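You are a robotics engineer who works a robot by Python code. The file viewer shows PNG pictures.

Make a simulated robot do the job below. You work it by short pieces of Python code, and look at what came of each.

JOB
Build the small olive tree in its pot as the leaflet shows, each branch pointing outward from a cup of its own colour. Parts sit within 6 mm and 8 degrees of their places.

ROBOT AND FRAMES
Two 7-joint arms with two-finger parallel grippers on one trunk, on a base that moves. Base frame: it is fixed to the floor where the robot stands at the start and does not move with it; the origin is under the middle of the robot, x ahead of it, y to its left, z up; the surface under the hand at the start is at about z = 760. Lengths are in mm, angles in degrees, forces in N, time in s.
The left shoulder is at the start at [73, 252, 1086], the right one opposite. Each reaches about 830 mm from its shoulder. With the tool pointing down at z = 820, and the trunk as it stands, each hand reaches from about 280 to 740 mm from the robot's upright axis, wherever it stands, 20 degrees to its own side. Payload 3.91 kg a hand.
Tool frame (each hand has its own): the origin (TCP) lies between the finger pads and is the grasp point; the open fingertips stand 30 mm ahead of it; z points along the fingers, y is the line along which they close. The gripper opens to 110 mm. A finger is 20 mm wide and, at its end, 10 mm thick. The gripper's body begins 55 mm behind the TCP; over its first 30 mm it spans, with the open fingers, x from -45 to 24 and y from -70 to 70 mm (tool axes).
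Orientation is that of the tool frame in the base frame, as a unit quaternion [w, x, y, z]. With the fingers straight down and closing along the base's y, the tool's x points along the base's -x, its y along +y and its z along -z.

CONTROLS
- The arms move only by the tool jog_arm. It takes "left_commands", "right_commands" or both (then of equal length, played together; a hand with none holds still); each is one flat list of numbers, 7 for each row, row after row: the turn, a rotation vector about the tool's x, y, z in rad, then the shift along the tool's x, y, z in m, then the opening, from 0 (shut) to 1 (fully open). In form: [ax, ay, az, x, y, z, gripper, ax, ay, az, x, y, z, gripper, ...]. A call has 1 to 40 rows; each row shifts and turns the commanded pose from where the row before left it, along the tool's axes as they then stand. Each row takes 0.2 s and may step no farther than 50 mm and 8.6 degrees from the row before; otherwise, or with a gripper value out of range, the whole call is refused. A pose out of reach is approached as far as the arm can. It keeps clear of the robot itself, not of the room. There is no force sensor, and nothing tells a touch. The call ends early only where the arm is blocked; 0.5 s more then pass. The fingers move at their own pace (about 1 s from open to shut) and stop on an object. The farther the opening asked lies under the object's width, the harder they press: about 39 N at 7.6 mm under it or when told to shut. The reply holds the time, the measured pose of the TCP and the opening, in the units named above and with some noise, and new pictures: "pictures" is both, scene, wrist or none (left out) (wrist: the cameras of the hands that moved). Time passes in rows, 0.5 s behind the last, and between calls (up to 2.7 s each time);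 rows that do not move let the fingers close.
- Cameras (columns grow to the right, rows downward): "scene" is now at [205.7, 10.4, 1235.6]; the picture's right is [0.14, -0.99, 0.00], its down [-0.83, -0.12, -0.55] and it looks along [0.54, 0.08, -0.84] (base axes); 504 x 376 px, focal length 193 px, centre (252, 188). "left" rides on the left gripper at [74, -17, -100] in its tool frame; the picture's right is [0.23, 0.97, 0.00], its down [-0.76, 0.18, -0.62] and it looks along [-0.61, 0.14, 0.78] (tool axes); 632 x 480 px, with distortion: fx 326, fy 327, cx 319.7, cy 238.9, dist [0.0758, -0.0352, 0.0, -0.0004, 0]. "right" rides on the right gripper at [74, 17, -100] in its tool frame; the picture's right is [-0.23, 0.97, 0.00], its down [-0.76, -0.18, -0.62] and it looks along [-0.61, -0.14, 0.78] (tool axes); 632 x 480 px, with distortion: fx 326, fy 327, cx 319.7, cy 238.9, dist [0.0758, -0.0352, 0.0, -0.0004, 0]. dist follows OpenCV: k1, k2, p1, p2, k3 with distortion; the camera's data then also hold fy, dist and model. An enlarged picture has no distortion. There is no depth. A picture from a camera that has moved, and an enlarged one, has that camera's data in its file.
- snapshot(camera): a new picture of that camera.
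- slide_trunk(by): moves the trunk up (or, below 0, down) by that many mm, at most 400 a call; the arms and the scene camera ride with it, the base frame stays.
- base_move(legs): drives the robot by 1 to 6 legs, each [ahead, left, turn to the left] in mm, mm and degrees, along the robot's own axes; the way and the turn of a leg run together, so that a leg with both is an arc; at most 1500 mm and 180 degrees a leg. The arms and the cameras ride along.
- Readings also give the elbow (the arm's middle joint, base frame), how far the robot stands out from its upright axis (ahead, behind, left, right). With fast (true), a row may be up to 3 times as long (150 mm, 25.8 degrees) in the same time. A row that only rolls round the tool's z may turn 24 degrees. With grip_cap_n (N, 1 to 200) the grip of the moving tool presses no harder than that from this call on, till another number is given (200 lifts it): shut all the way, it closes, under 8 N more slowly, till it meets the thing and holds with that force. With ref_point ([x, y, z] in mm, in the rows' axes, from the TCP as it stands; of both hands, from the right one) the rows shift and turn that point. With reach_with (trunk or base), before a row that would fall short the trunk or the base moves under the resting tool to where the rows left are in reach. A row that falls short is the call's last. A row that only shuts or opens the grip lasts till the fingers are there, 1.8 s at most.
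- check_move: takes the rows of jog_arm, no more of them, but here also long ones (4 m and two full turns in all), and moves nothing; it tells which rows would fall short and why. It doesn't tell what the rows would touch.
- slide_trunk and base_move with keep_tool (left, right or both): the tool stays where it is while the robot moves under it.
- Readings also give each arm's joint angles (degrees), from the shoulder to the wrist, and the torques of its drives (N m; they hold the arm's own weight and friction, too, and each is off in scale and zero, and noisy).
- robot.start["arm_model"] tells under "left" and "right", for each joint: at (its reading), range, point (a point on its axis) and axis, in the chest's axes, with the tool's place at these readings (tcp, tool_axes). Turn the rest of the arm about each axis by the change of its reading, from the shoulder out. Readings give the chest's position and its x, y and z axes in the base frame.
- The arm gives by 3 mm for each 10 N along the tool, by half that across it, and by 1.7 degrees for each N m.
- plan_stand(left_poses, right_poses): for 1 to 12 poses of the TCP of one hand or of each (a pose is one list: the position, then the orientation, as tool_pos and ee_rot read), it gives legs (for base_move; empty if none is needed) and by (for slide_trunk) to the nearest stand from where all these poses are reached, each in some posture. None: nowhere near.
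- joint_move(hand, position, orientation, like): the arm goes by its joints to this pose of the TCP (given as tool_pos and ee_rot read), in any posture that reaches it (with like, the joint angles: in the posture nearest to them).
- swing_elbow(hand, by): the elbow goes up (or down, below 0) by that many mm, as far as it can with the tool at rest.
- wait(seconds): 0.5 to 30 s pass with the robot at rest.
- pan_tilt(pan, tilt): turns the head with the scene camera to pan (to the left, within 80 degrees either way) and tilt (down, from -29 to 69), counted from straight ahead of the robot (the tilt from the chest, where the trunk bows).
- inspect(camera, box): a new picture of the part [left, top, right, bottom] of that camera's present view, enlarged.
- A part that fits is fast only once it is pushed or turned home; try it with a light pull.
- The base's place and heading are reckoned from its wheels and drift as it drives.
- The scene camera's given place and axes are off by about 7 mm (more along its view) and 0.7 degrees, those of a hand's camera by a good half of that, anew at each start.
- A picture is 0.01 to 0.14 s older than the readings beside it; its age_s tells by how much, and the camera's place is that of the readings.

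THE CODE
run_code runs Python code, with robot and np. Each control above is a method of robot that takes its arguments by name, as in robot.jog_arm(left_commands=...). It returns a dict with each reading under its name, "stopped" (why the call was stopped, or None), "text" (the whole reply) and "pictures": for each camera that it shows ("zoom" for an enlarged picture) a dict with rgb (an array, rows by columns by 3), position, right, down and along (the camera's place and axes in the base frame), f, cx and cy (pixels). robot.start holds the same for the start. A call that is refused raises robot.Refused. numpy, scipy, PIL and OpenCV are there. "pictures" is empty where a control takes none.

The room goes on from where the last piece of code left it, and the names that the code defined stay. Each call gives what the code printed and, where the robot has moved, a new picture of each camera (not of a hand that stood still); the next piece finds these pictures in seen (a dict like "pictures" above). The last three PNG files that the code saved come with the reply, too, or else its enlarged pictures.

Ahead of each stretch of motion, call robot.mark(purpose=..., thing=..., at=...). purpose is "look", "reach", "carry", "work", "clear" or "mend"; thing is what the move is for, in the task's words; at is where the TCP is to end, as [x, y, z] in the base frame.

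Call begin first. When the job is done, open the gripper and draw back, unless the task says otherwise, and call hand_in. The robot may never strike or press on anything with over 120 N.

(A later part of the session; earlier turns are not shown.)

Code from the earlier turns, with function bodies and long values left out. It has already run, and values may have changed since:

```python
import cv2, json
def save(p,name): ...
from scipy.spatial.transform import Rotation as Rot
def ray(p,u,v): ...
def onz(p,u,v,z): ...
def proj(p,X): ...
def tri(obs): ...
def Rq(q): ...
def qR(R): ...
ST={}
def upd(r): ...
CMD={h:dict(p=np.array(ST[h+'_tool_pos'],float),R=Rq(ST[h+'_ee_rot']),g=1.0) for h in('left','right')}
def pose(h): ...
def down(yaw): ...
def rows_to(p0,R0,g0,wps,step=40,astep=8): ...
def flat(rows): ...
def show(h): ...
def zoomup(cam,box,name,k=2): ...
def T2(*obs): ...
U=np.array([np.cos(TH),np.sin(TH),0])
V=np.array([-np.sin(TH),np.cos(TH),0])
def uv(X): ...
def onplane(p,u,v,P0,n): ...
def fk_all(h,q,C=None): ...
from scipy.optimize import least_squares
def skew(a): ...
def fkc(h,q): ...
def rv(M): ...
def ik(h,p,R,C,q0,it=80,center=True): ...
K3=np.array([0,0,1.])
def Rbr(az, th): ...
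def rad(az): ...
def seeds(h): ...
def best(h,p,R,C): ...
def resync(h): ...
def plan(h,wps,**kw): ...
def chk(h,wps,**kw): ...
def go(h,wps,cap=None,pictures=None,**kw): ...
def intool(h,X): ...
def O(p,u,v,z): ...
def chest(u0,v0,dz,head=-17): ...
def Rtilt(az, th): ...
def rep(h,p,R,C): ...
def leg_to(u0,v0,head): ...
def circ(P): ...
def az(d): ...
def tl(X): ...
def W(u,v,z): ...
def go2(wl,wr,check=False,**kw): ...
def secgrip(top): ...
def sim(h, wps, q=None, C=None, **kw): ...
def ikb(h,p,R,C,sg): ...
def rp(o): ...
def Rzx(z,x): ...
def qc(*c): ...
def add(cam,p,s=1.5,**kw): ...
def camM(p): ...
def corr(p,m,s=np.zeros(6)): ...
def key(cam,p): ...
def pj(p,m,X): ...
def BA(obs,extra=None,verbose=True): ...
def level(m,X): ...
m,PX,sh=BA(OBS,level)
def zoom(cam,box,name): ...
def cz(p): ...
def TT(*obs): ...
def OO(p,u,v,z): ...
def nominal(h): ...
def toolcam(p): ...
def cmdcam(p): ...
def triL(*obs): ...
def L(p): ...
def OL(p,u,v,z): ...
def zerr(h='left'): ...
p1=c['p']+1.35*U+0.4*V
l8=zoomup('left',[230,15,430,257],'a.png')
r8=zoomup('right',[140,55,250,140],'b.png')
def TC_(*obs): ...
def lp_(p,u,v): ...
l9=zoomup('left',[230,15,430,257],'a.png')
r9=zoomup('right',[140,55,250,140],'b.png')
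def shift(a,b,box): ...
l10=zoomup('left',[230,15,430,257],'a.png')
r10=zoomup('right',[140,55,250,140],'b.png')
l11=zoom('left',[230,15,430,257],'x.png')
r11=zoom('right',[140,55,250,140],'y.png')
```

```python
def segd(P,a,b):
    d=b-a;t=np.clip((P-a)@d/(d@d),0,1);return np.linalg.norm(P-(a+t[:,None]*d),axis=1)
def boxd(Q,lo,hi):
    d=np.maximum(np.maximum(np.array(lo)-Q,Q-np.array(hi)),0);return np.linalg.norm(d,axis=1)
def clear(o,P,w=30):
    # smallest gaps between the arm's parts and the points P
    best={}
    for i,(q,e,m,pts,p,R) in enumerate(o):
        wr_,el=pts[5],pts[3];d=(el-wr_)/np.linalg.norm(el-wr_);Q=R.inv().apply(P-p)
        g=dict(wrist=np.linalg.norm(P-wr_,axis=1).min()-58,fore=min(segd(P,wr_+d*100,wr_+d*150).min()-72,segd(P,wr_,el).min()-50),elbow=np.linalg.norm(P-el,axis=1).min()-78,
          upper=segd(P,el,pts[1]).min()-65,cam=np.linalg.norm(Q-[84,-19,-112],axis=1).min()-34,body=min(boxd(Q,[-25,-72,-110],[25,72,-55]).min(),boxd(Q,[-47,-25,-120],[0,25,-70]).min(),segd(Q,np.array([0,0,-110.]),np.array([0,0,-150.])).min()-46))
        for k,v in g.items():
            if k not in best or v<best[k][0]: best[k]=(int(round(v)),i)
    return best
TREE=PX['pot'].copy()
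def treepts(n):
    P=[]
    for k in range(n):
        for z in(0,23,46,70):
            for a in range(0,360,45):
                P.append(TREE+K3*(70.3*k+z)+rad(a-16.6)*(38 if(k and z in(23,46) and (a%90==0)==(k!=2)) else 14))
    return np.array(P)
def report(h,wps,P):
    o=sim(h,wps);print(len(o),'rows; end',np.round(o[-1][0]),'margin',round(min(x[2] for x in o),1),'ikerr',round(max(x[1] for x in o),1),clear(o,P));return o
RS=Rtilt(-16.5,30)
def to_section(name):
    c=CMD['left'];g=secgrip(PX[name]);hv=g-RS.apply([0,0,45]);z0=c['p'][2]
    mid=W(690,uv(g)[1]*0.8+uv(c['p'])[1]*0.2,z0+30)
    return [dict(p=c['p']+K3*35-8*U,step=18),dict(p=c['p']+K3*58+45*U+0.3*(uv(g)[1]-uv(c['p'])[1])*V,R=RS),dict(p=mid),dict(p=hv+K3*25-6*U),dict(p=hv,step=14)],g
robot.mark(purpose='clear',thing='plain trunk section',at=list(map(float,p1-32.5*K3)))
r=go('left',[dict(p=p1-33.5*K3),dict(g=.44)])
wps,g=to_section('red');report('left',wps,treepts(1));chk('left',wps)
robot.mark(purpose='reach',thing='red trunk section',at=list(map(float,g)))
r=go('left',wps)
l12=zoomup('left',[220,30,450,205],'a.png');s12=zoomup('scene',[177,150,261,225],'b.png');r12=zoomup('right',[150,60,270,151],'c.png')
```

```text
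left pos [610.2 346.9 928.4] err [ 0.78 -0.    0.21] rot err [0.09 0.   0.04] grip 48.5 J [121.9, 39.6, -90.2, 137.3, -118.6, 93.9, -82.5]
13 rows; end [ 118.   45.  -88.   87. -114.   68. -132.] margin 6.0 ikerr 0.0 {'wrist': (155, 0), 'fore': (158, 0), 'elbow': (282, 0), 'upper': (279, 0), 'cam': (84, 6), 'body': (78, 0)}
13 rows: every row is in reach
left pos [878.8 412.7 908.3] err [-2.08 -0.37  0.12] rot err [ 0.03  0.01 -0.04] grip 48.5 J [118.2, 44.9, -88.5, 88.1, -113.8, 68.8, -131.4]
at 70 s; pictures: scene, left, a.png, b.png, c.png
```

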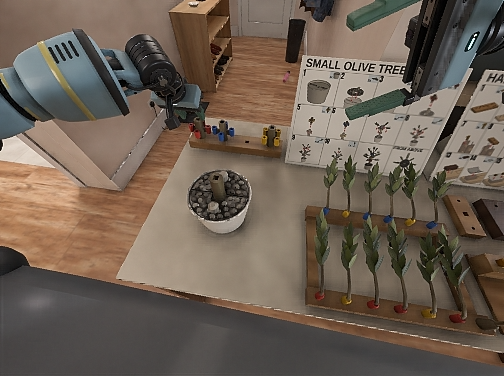

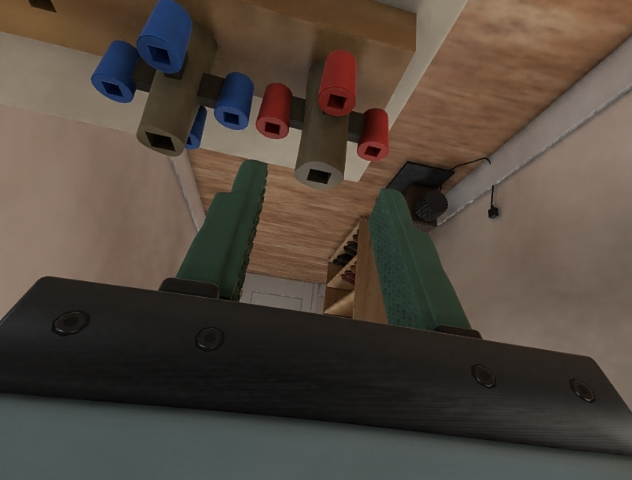

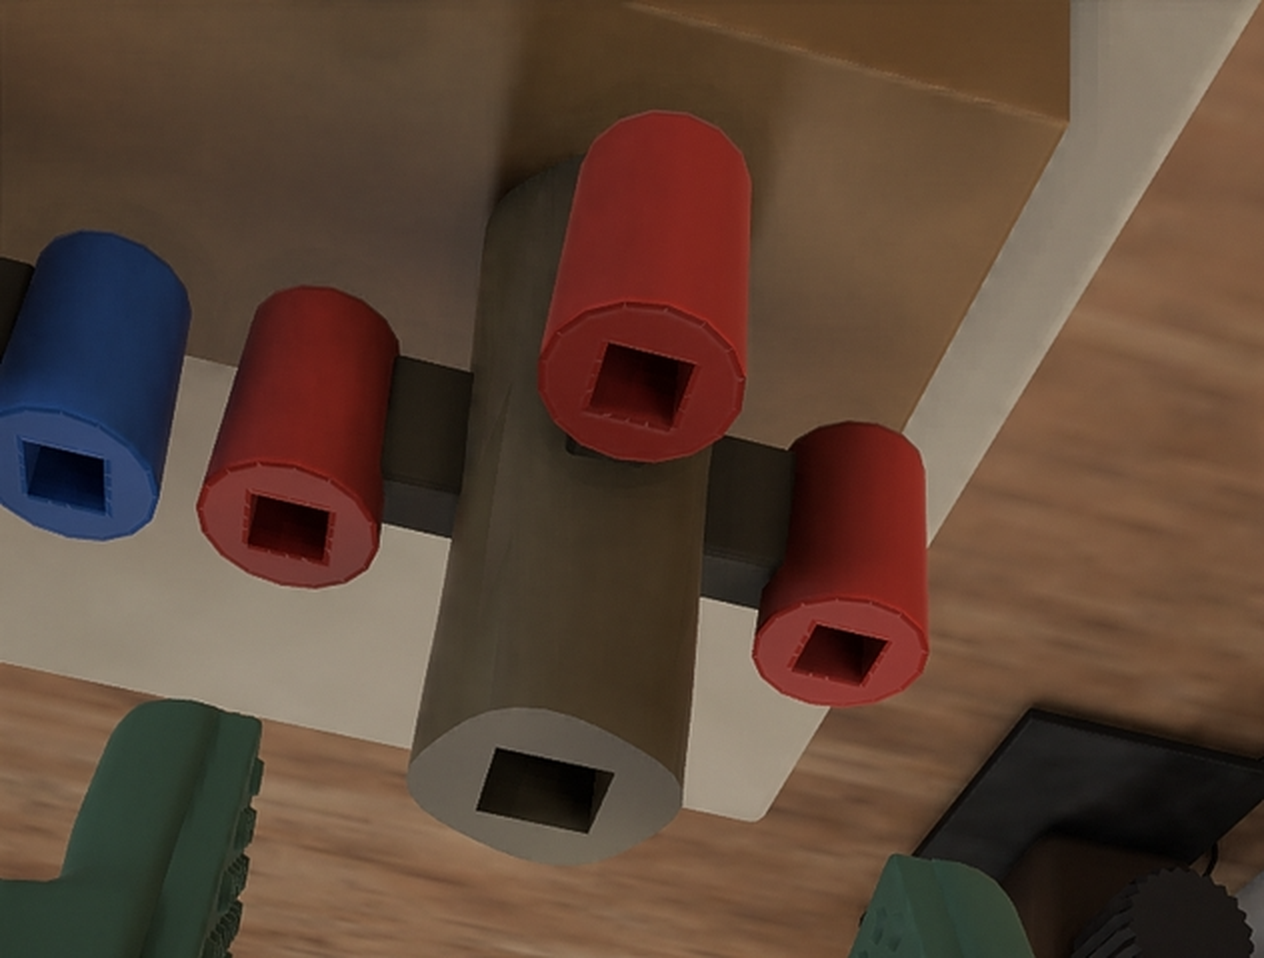

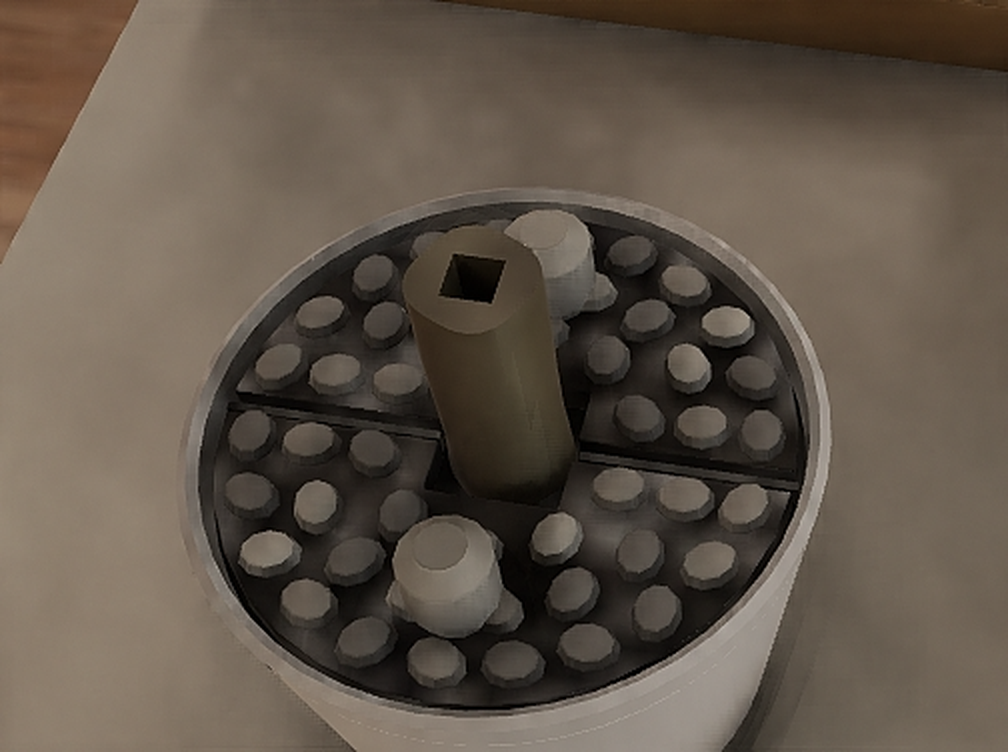

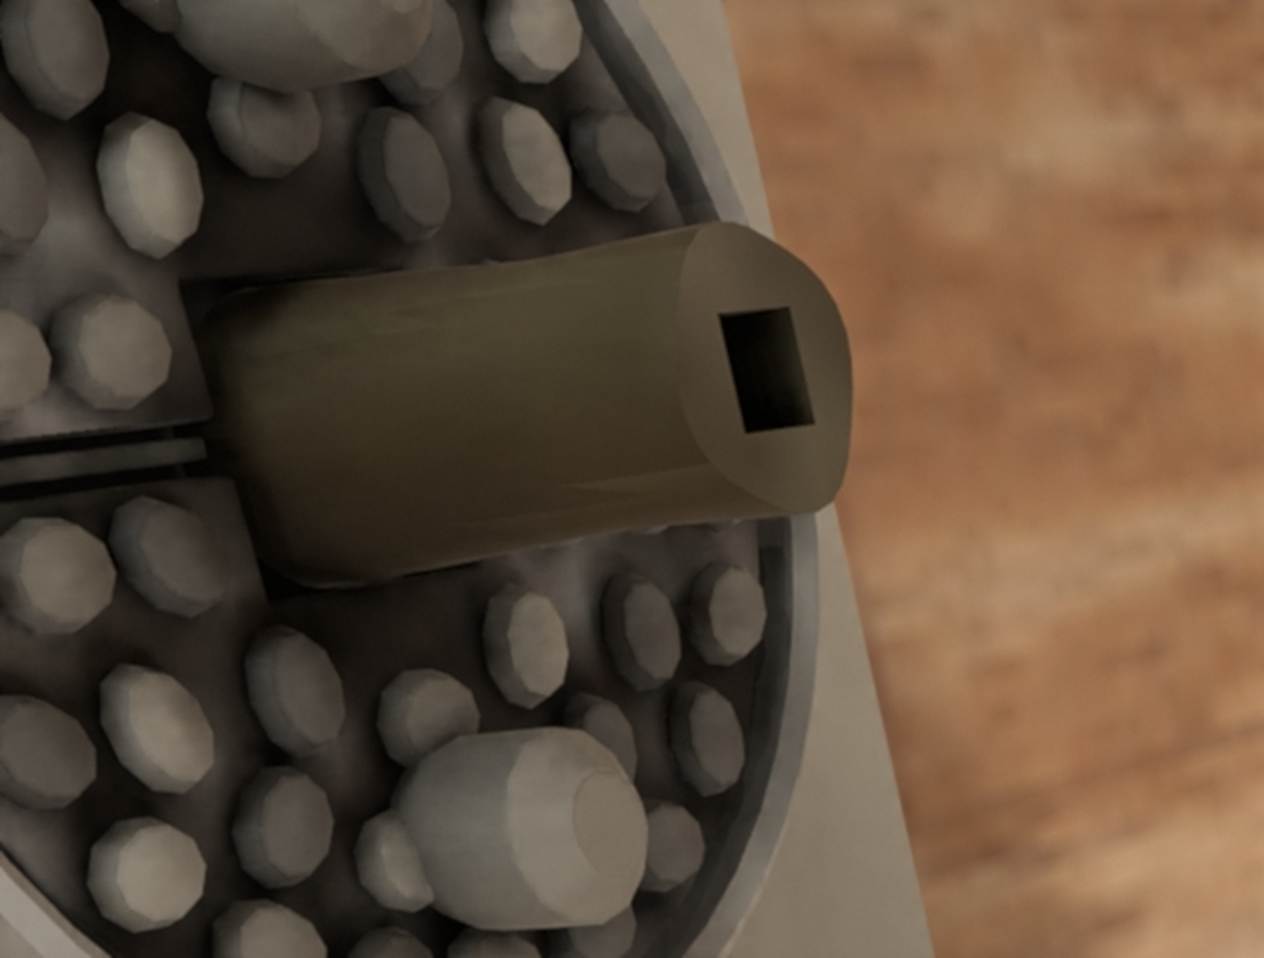

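```python
def fitrigid(obs,x0,free=(0,1,2,5),prior=None):
    # obs: (camera picture, model point, u, v); pose = position + small turns about base x,y (deg) and yaw
    x0=np.array(x0,float);free=list(free)
    def full(y): x=x0.copy();x[free]=y;return x
    def f(y):
        x=full(y);R=Rot.from_rotvec(np.radians([x[3],x[4],0]))*Rot.from_euler('z',x[5],degrees=True)
        e=[proj(p,x[:3]+R.apply(m))[0]*2-[u,v] for p,m,u,v in obs];e=np.concatenate(e)
        return np.r_[e,prior(x)] if prior else e
    r=least_squares(f,x0[free]);return full(r.x),np.round(r.fun,1)
c12=cmdcam(l12)
x,e=fitrigid([(c12,(0,0,0),*qc((496,748),(614,772),(589,832),(476,809))),(c12,(0,-29,-24),*qc((247,491),(336,505),(330,566),(242,549))),(c12,(0,29,-24),*qc((812,621),(891,642),(864,687),(790,670))),(c12,(-29,0,-24),*qc((607,341),(699,365),(675,433),(583,410)))],[*PX['red'],0,0,-16.5])
print(uv(x[:3]),x[5],e,uv(PX['red']))
print('outline',[uv(onz(c12,u/2,v/2,x[2])) for u,v in((408,775),(683,800))])
P1,e=TC_((s12,*qc((453,254),(506,260),(491,303),(439,294))),(r12,*qc((720,315),(790,306),(815,424),(746,433))));print('plain top',uv(P1),e)
add('left',l12,red=qc((496,748),(614,772),(589,832),(476,809)),rr=qc((247,491),(336,505),(330,566),(242,549)),rl=qc((812,621),(891,642),(864,687),(790,670)),rn=qc((607,341),(699,365),(675,433),(583,410)),bl=qc((19,437),(111,456),(111,517),(22,498)))
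add('scene',s12,p1=qc((453,254),(506,260),(491,303),(439,294)),kn=(439,548));add('right',r12,p1=qc((720,315),(790,306),(815,424),(746,433)),kf=(612,825))
```

```text
[756.65 653.78 857.83] -16.714572708082397 [-0.1  1.2  0.6  0.3 -1.  -0.6  0.3 -0.8] [755.12 652.76 859.11]
outline [array([758.76, 640.69, 857.83]), array([752.84, 666.82, 857.83])]
plain top [491.15 508.46 919.66] [0.3, 0.3]
at 70 s; pictures: none, as the robot has not moved
```

```python
top=x[:3]+[0,0,0.7];g=secgrip(top)
r=go('left',[dict(p=g-RS.apply([0,0,20]),step=13),dict(p=g,step=8,g=.38),dict(g=0)])
l13=zoomup('left',[210,60,450,257],'a.png')
robot.mark(purpose='carry',thing='red trunk section',at=list(map(float,secgrip(P1+[0,0,70.5]))))
r=go('left',[dict(p=g+[0,0,8],step=4),dict(p=g+[0,0,42],step=9)])
l14=zoomup('left',[210,20,450,257],'b.png');r14=zoomup('right',[215,190,335,281],'c.png')
```

```text
left pos [902.3 407.7 869.4] err [-1.92  0.49  0.77] rot err [0.15 0.25 0.11] grip 24.5 J [114.5, 41.1, -89.3, 79.9, -115.0, 63.8, -134.2]
left pos [902.5 407.6 911.2] err [-1.72  0.39  0.57] rot err [0.15 0.25 0.11] grip 24.5 J [118.0, 41.5, -87.7, 80.8, -112.4, 68.0, -135.7]
at 74 s; pictures: scene, left, a.png, b.png, c.png
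```

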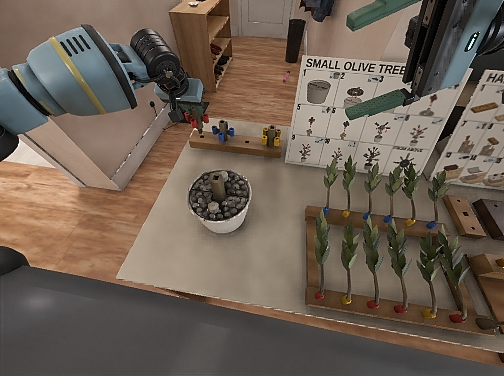

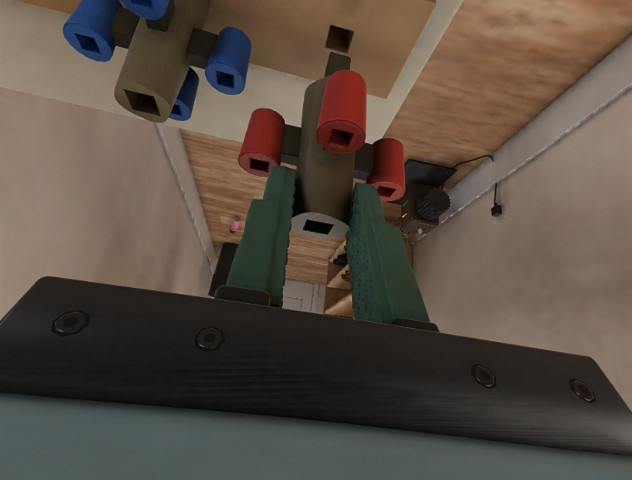

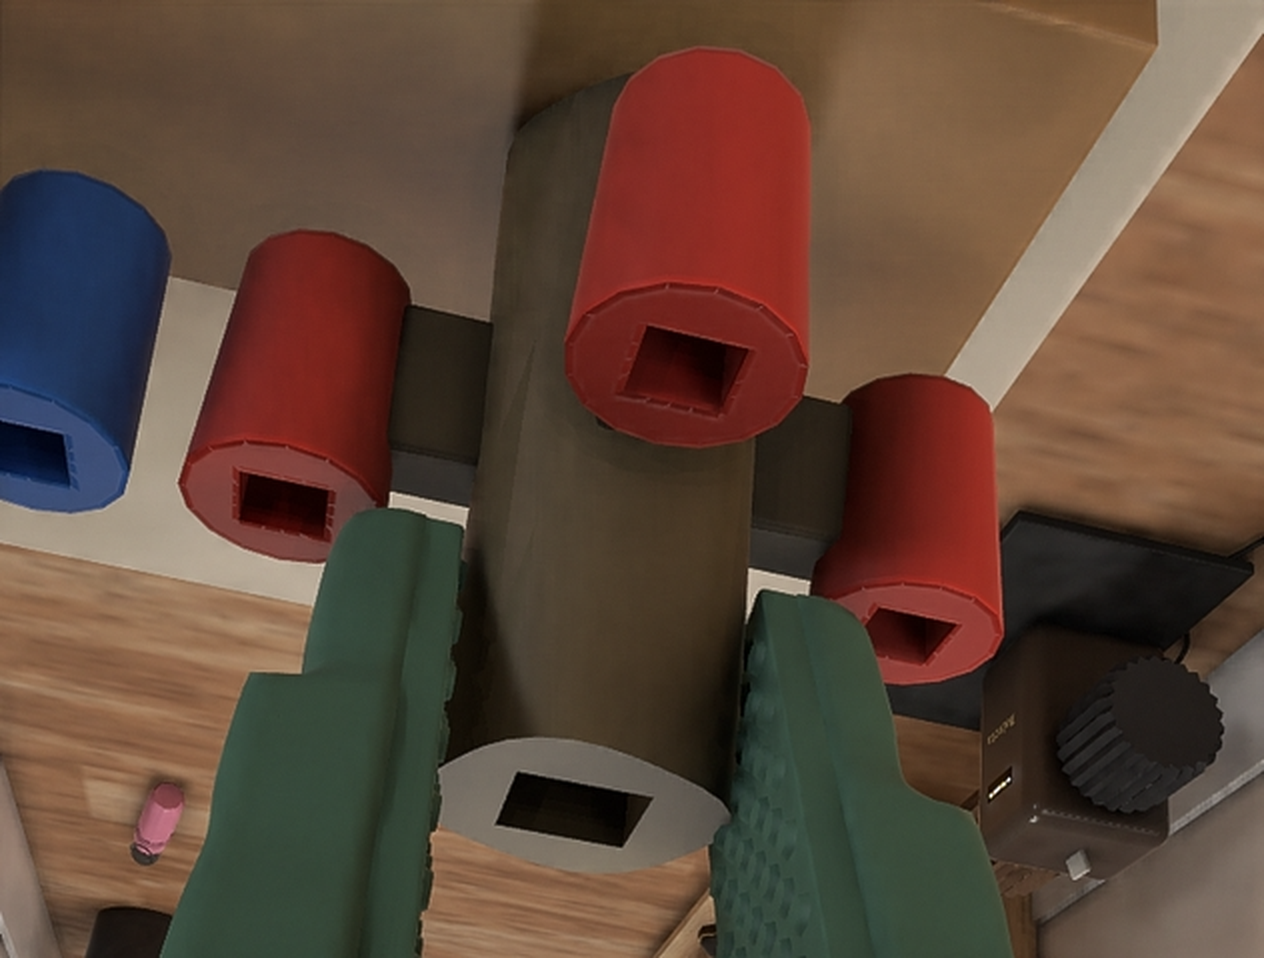

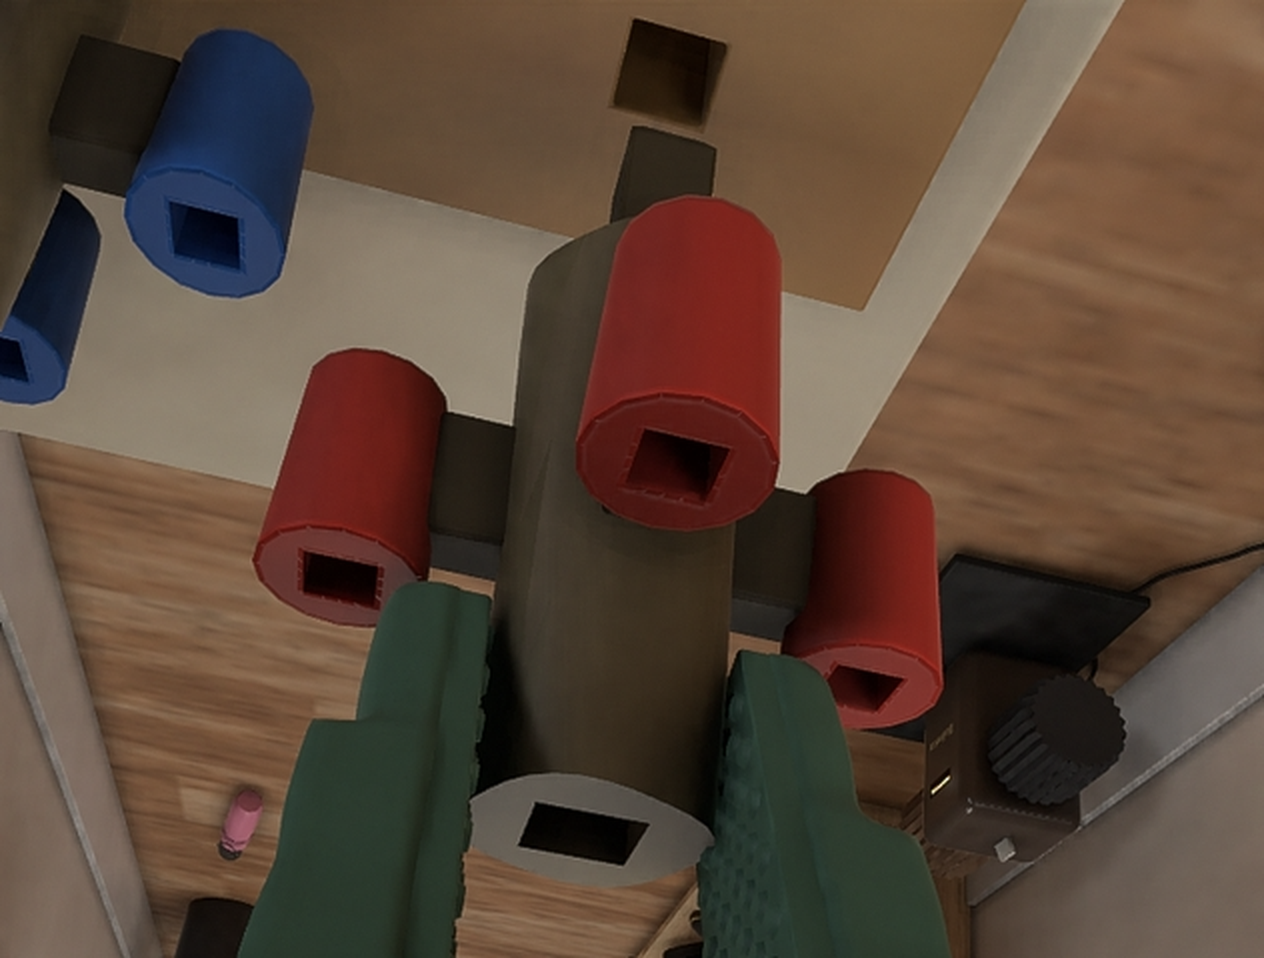

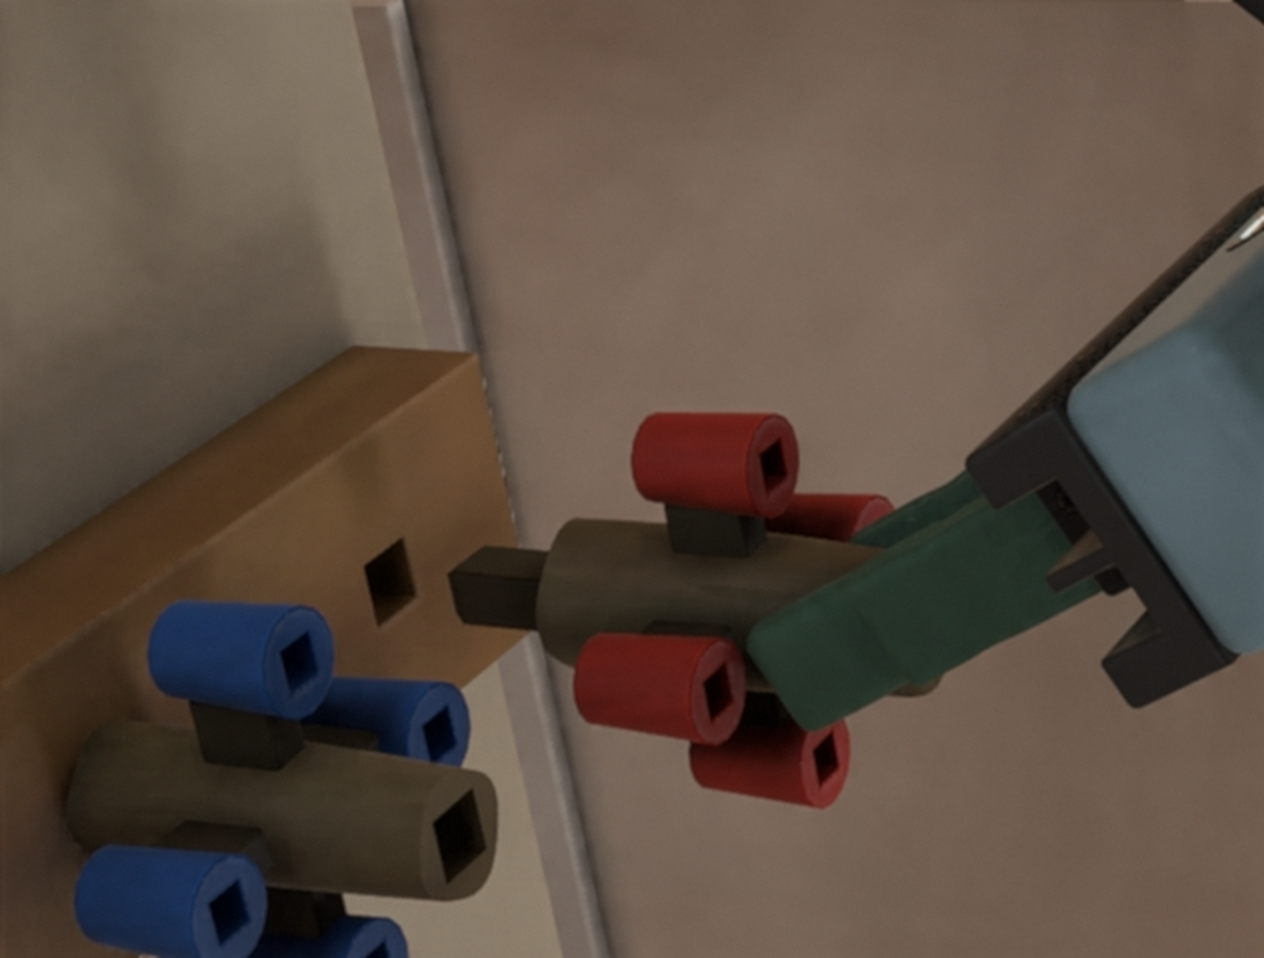

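```python
def carry_sec(Ptop,n):
    c=CMD['left'];hov=secgrip(Ptop+[0,0,70.5+32])+1.35*U+0.6*V;u0,v0,z0=uv(c['p']);u1,v1,z1=uv(hov)
    wps=[dict(p=W(u0-12,v0,z0+0.45*(z1+25-z0)),step=38),dict(p=W(u0-75,v0+.25*(v1-v0),z0+0.9*(z1+25-z0))),dict(p=hov+70*U+28*K3+0.2*(v0-v1)*V),dict(p=hov+12*U+K3*22,step=30),dict(p=hov+K3*10,step=17),dict(p=hov,step=6)]
    report('left',wps,treepts(n));chk('left',wps);return wps
wps=carry_sec(P1,1)
r=go('left',wps)
l15=zoomup('left',[290,15,400,125],'a.png');r15=zoomup('right',[195,60,305,145],'b.png')
```

```text
15 rows; end [ 134.   39.  -81.  133. -100.   98.  -86.] margin 11.0 ikerr 0.0 {'wrist': (215, 0), 'fore': (200, 0), 'elbow': (287, 0), 'upper': (283, 0), 'cam': (144, 0), 'body': (155, 14)}
15 rows: every row is in reach
left pos [ 607.6  345.4 1032.4] err [-1.69 -0.64  0.14] rot err [0.15 0.25 0.11] grip 24.5 J [135.8, 38.9, -81.7, 133.2, -99.2, 97.6, -86.1]
at 77 s; pictures: scene, left, a.png, b.png
```

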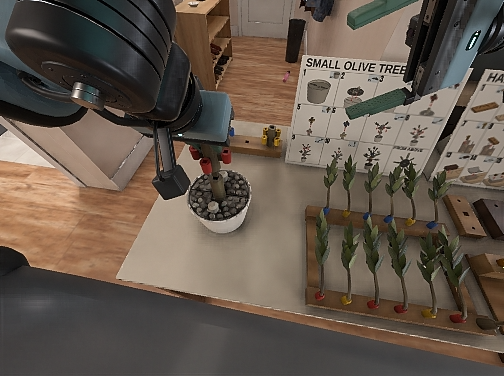

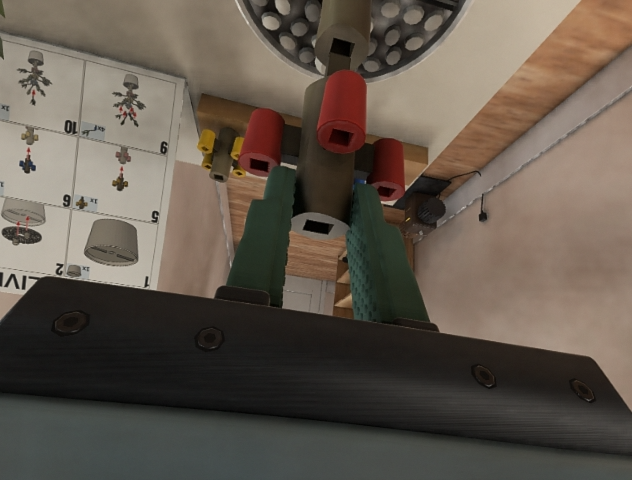

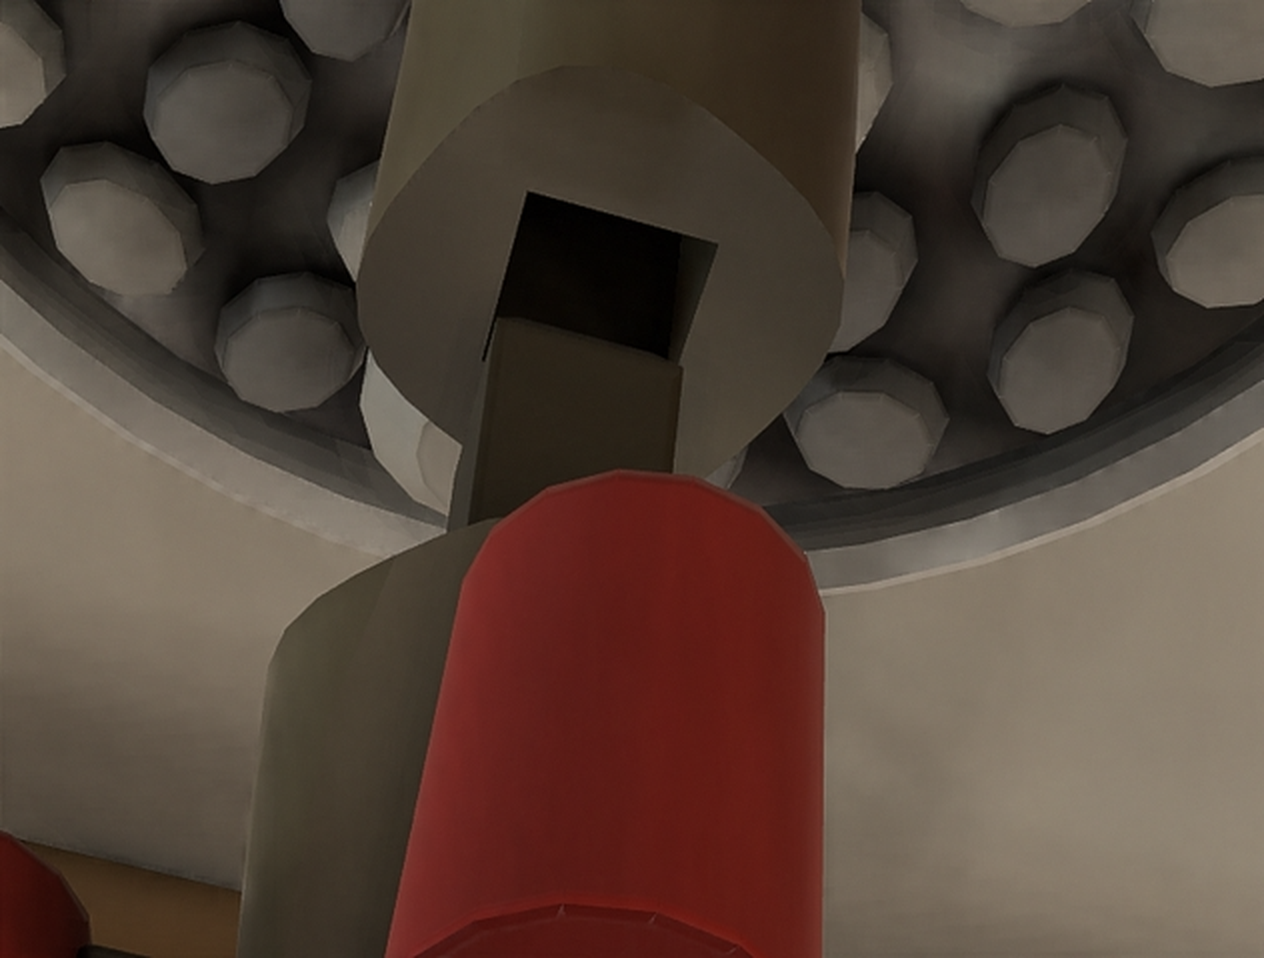

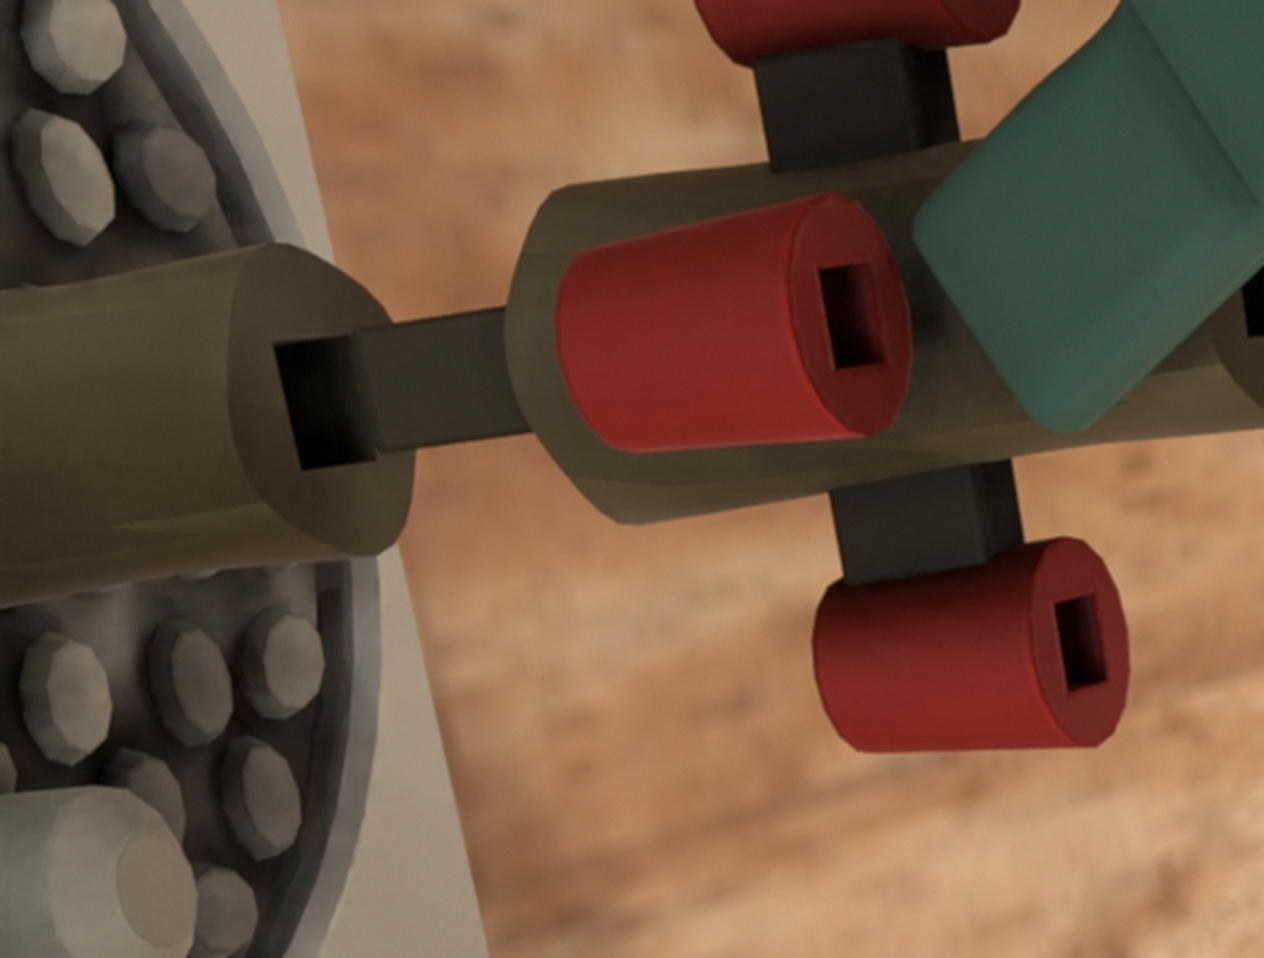

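```python
def pegoff(l,r_,lp0,lp1,lh0,lh1,rp0,rp1,rh0,rh1):
    pg,e1=triL((l,*lp0),(r_,*rp0));hl,e2=triL((l,*lh0),(r_,*rh0))
    a=(OL(l,*lp0,pg[2])+OL(l,*lp1,pg[2]))/2-(OL(l,*lh0,hl[2])+OL(l,*lh1,hl[2]))/2
    b=(OL(r_,*rp0,pg[2])+OL(r_,*rp1,pg[2]))/2-(OL(r_,*rh0,hl[2])+OL(r_,*rh1,hl[2]))/2
    print('corner',uv(pg-hl),e1,e2,'left',uv(a),'right',uv(b),'hole',uv(hl),'yaw',az(OL(l,*lp1,pg[2])-OL(l,*lp0,pg[2])),az(OL(l,*lh1,hl[2])-OL(l,*lh0,hl[2])))
    return (b@U)*U+(a@V)*V,(pg-hl)[2]
def insert_sec(d,h):
    c=CMD['left'];p1=c['p']-d
    go('left',[dict(p=p1-2*K3,n=2),dict(p=p1-(h+5.5)*K3,step=4)])
    if zerr()<2.8:
        go('left',[dict(p=p1-(h+23)*K3,step=6),dict(p=p1-(h+26.5)*K3,step=2)]);print(ST['left_joint torques'])
d,h=pegoff(l15,r15,(497,318),(683,368),(528,191),(719,244),(352,331),(379,454),(274,345),(302,470))
if np.linalg.norm(d)<4:
    insert_sec(d,h)
    r16=zoomup('right',[195,60,305,145],'b.png')
```

```text
corner [ 0.01 -0.81 10.38] [0.2, 0.2] [0.1, 0.1] left [ 0.18 -1.02 10.38] right [-0.26 -0.97 10.38] hole [485.94 504.25 919.02] yaw 73.52654115402464 73.424720359679
left pos [ 610.9  348.2 1016.4] err [1.06 1.26 0.02] rot err [0.15 0.25 0.11] grip 24.5 J [133.8, 39.3, -83.2, 134.0, -102.0, 96.8, -85.7]
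left pos [608.4 346.8 997.9] err [-1.44 -0.14  2.52] rot err [-0.01  0.13  0.18] grip 24.5 J [131.8, 39.4, -84.7, 135.3, -105.0, 96.1, -84.5]
[11.22, -1.46, 3.6, -1.56, -0.08, 0.02, -0.02]
at 80 s; pictures: scene, left, b.png
```

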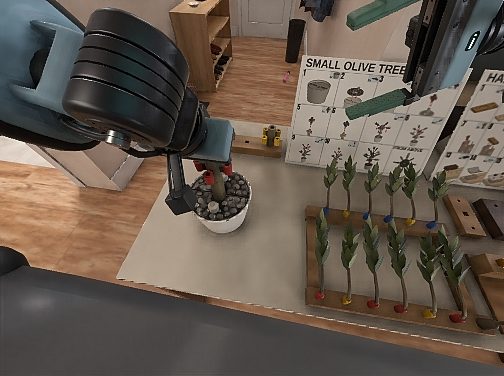

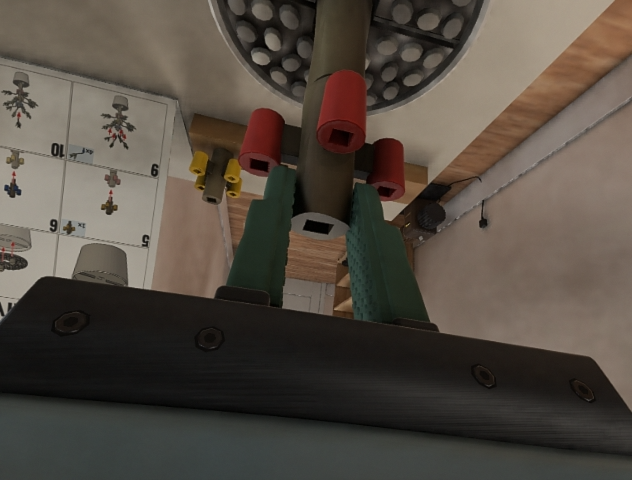

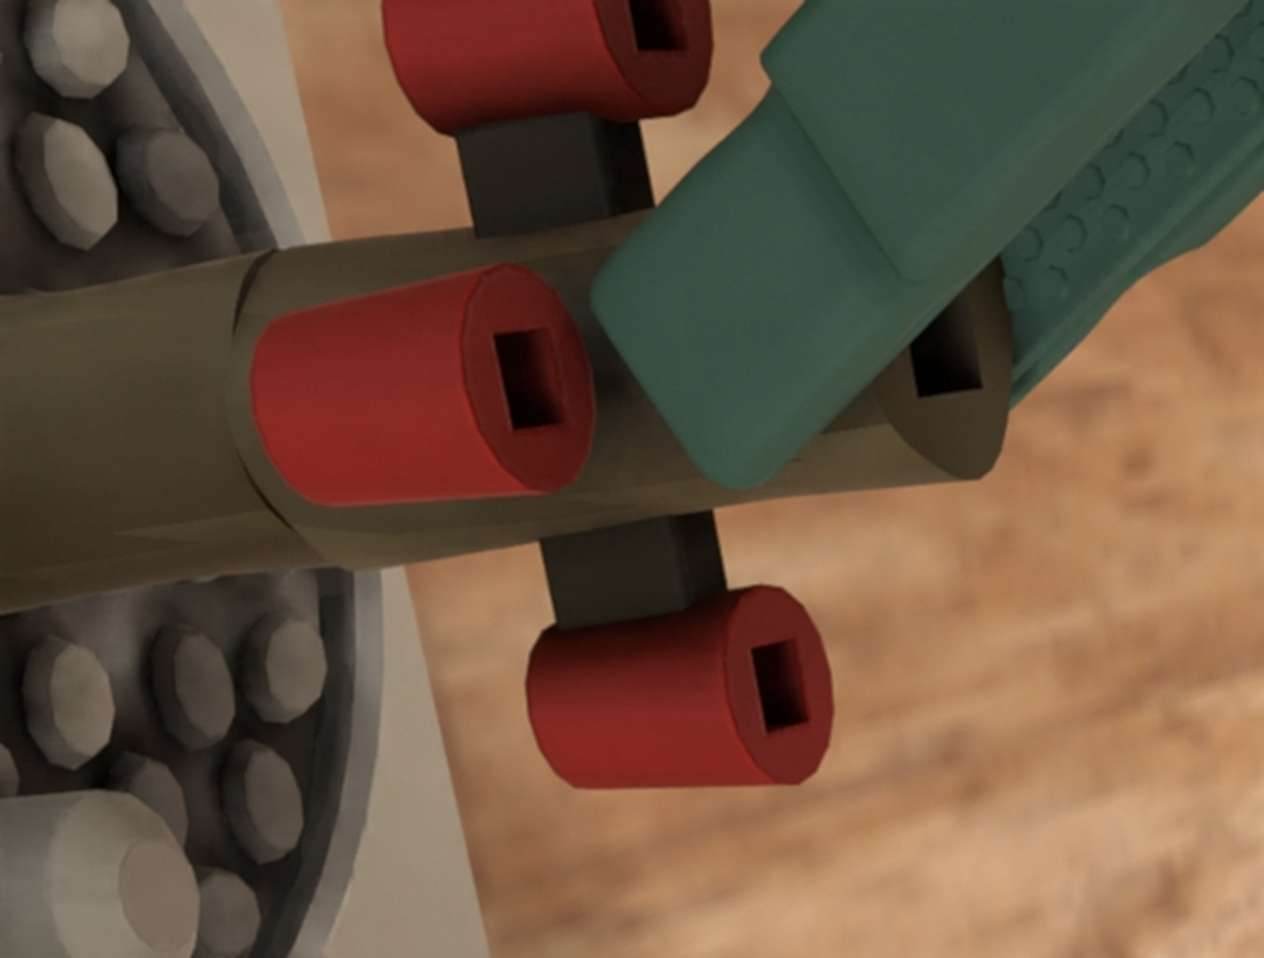

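```python
def release_sec():
    c=CMD['left'];robot.mark(purpose='clear',thing='trunk section',at=list(map(float,c['p']+2*K3)))
    go('left',[dict(p=c['p']+2*K3),dict(g=.44)])
release_sec()
wps,g=to_section('yel');wps.append(dict(p=g))
o=report('left',wps,treepts(2));chk('left',wps);print([np.round(uv(o[-1][3][i])) for i in(1,3,5)])
LEAF=np.array([W(700+s*90,v,760+s*270) for s in np.linspace(0,1,7) for v in np.linspace(-45,363,15)])
print(clear(o,LEAF))
```

```text
left pos [610.5 348.8 997.5] err [0.66 1.86 0.12] rot err [-0.01  0.13  0.18] grip 48.8 J [131.6, 39.5, -84.9, 135.3, -105.2, 96.0, -84.5]
16 rows; end [ 117.    9.  -94.   64. -118.   69. -117.] margin 9.2 ikerr 0.0 {'wrist': (112, 15), 'fore': (8, 15), 'elbow': (68, 15), 'upper': (81, 15), 'cam': (88, 6), 'body': (77, 0)}
16 rows: every row is in reach
[array([ 122.,  631., 1087.]), array([ 455.,  648., 1064.]), array([ 651.,  412., 1034.])]
{'wrist': (84, 15), 'fore': (92, 15), 'elbow': (358, 15), 'upper': (371, 15), 'cam': (100, 15), 'body': (22, 15)}
at 81 s; pictures: scene, left
```

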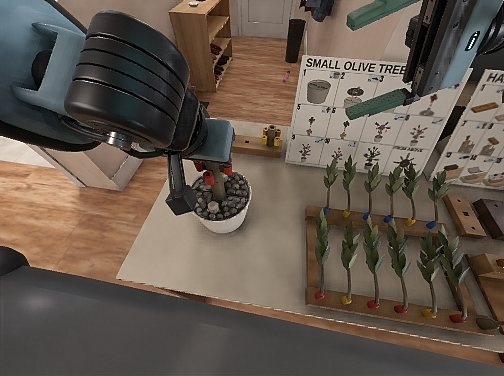

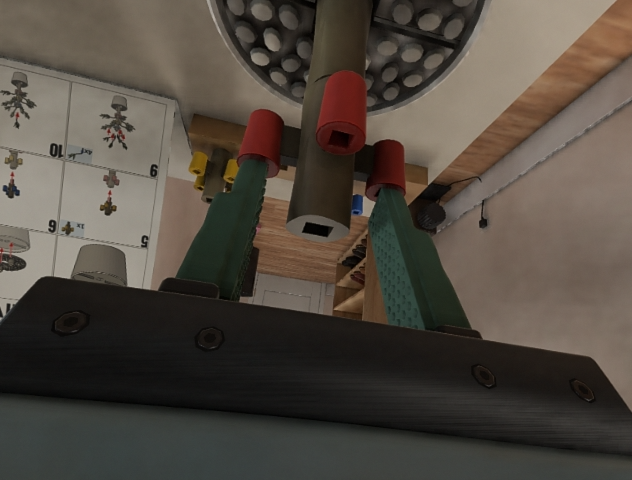

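```python
sl=zoomup('scene',[270,45,350,175],'a.png')
ll=zoomup('left',[100,65,260,300],'b.png')
def swing(h,q,p,R,dz,C=None):
    if C is None: C=(np.array(ST['chest position']),np.array(ST['chest axes']).T)
    q,e,m,pts=ik(h,p,R,C,q,it=15,center=False);z0=pts[3][2]
    for k in range(200):
        t,Rt,P_,ax=fkc(h,q);J=np.r_[np.cross(ax,t-P_).T,300*ax.T];n=np.linalg.svd(J)[2][-1]
        s=np.sign((C[1]@(fkc(h,q+n)[2][3]-P_[3]))[2]*dz)
        q,e,m,pts=ik(h,p,R,C,q+s*n*1.5,it=4,center=False)
        if abs(pts[3][2]-z0)>=abs(dz) or m<1: break
    return q,pts
c=CMD['left']
print(uv(np.array(ST['left_elbow'])))
for dz in(60,120):
    q,pts=swing('left',ST['left_joint angles'],c['p'],c['R'],dz);print(dz,q,uv(pts[3]))
    o=sim('left',wps,q=q);print(np.round(o[-1][0]),min(x[2] for x in o),clear(o,treepts(2)),uv(o[-1][3][3]))
```

```text
[ 395.92  818.42 1138.2 ]
60 [ 146.75   38.95 -100.56  135.03 -101.42   83.59  -81.95] [ 375.75  814.87 1203.58]
[ 124.    7. -107.   64. -107.   62. -114.] 9.25071711390811 {'wrist': (112, 15), 'fore': (20, 15), 'elbow': (87, 15), 'upper': (100, 15), 'cam': (88, 6), 'body': (77, 0)} [ 455.89  642.1  1098.04]
120 [ 161.44   35.08 -115.74  135.03  -97.63   70.61  -79.71] [ 350.65  798.03 1264.71]
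[ 131.    5. -120.   64.  -97.   54. -112.] 4.463025058475353 {'wrist': (112, 15), 'fore': (32, 15), 'elbow': (102, 15), 'upper': (115, 15), 'cam': (88, 6), 'body': (77, 0)} [ 453.44  628.43 1130.05]
at 81 s; pictures: a.png, b.png
```

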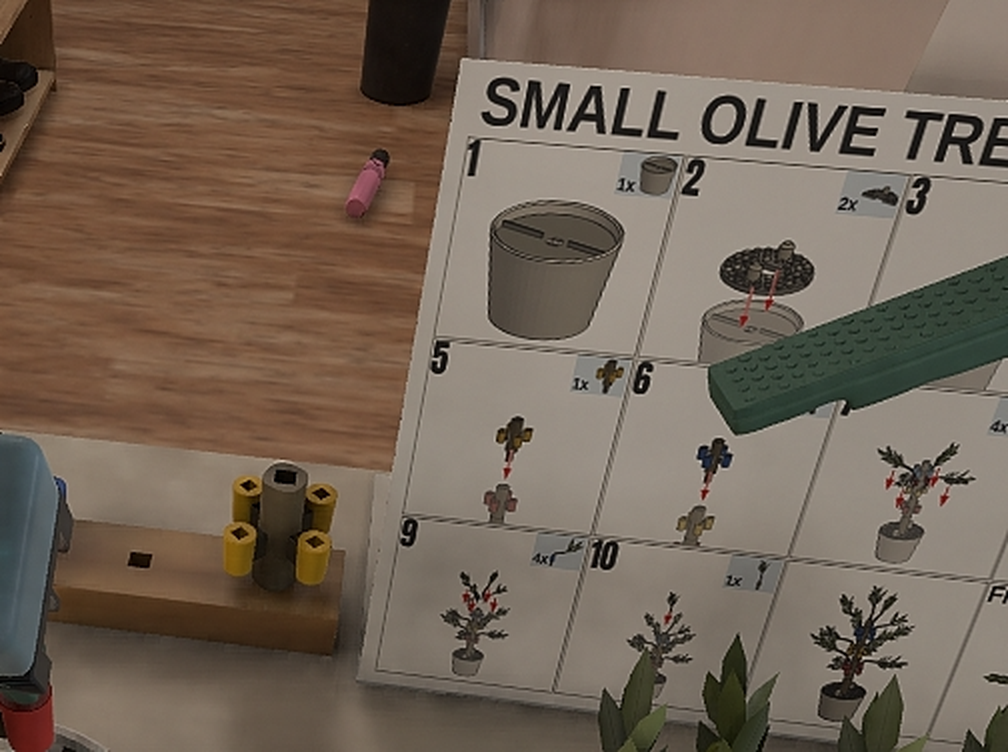

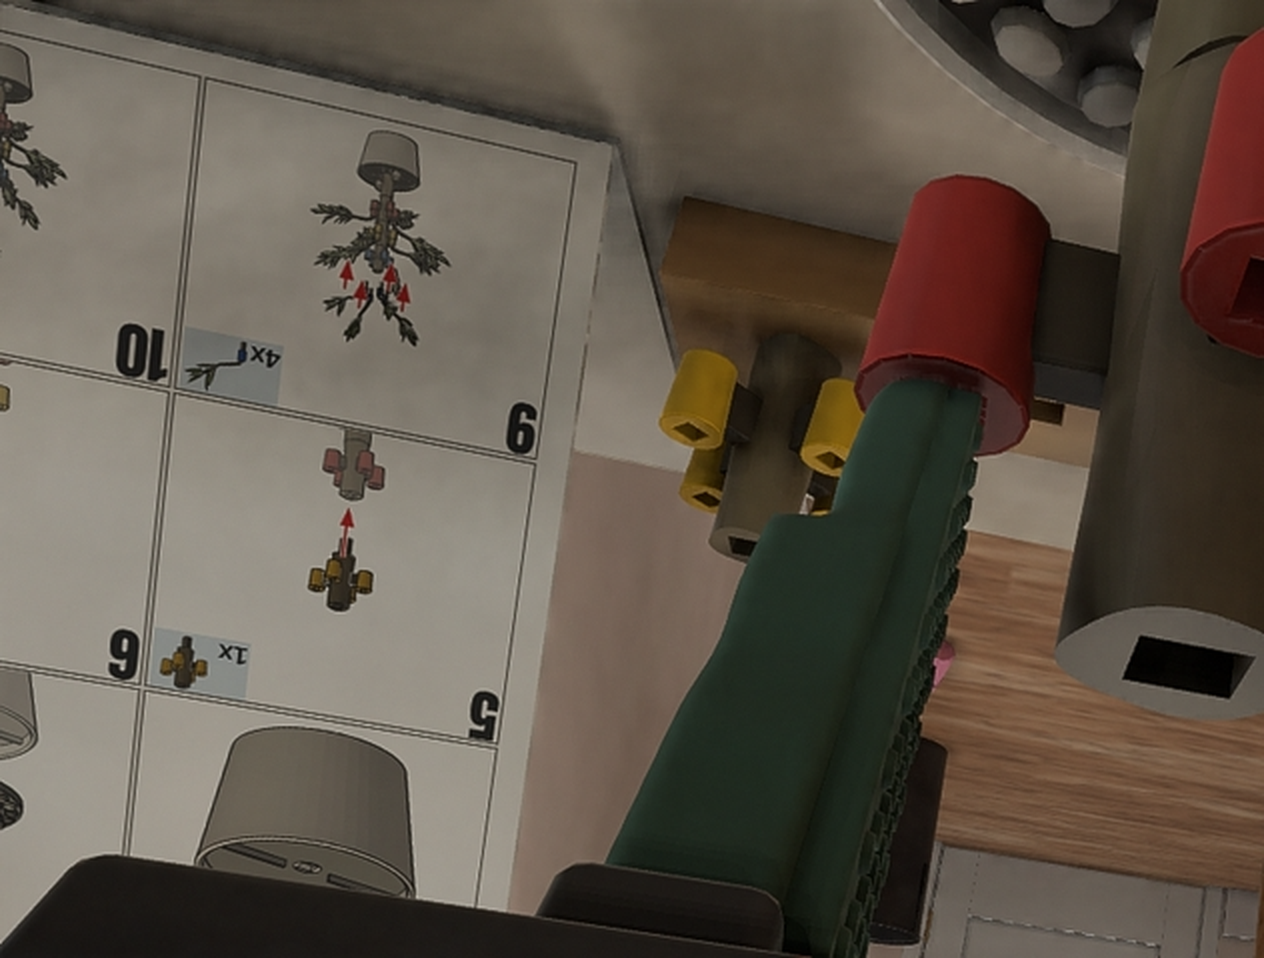

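```python
A_,e=TC_((sl,358,679),(ll,612,145));B_,e2=TC_((sl,434,337),(ll,497,745));print(uv(A_),e,uv(B_),e2)
T_=onplane(cz(sl),462/2,59/2,A_,np.cross(V,B_-A_));print('top',uv(T_))
LEAF=np.array([A_+(T_-A_)*s-V*v for s in np.linspace(0,1,15) for v in np.linspace(0,405,28)])
# forearm radius from the first scene picture with the right arm in full view
for name,yaw,th,dzs in(('as is',0,30,0),('yaw -20',-20,30,0),('yaw -20 tilt 25',-20,25,0),('yaw-20 swing',-20,30,60),('yaw-30 swing',-30,28,60)):
    Ry=Rtilt(-16.5+yaw,th);top=PX['yel'];g_=top+4*rad(-16.5+yaw)-16.5*K3-Ry.apply([0,0,30])
    q=ST['left_joint angles'] if not dzs else swing('left',ST['left_joint angles'],c['p'],c['R'],dzs)[0]
    w_=wps[:2]+[dict(p=wps[2]['p'],R=Ry),dict(p=g_-Ry.apply([0,0,45])),dict(p=g_)]
    o=sim('left',w_,q=q);a=clear(o,treepts(2));b=clear(o,LEAF);print(name,np.round(o[-1][0]),round(min(x[2] for x in o)),'fore',a['fore'],'leaflet',b['body'])
```

```text
[707.68 356.39 764.11] [0.3, 0.3] [798.12 347.86 922.16] [0.5, 0.5]
top [ 856.07  356.97 1023.44]
as is [ 117.    9.  -94.   64. -118.   69. -117.] 9 fore (7, 14) leaflet (54, 14)
yaw -20 [ 115.   14.  -90.   67. -113.   62. -141.] 9 fore (16, 14) leaflet (68, 14)
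yaw -20 tilt 25 [ 116.   11.  -89.   60. -108.   66. -146.] 9 fore (22, 14) leaflet (63, 14)
yaw-20 swing [ 122.   13. -103.   67. -103.   55. -138.] 9 fore (27, 14) leaflet (68, 14)
yaw-30 swing [ 121.   13. -100.   63.  -97.   55. -155.] 9 fore (34, 14) leaflet (72, 14)
at 81 s; pictures: none, as the robot has not moved
```

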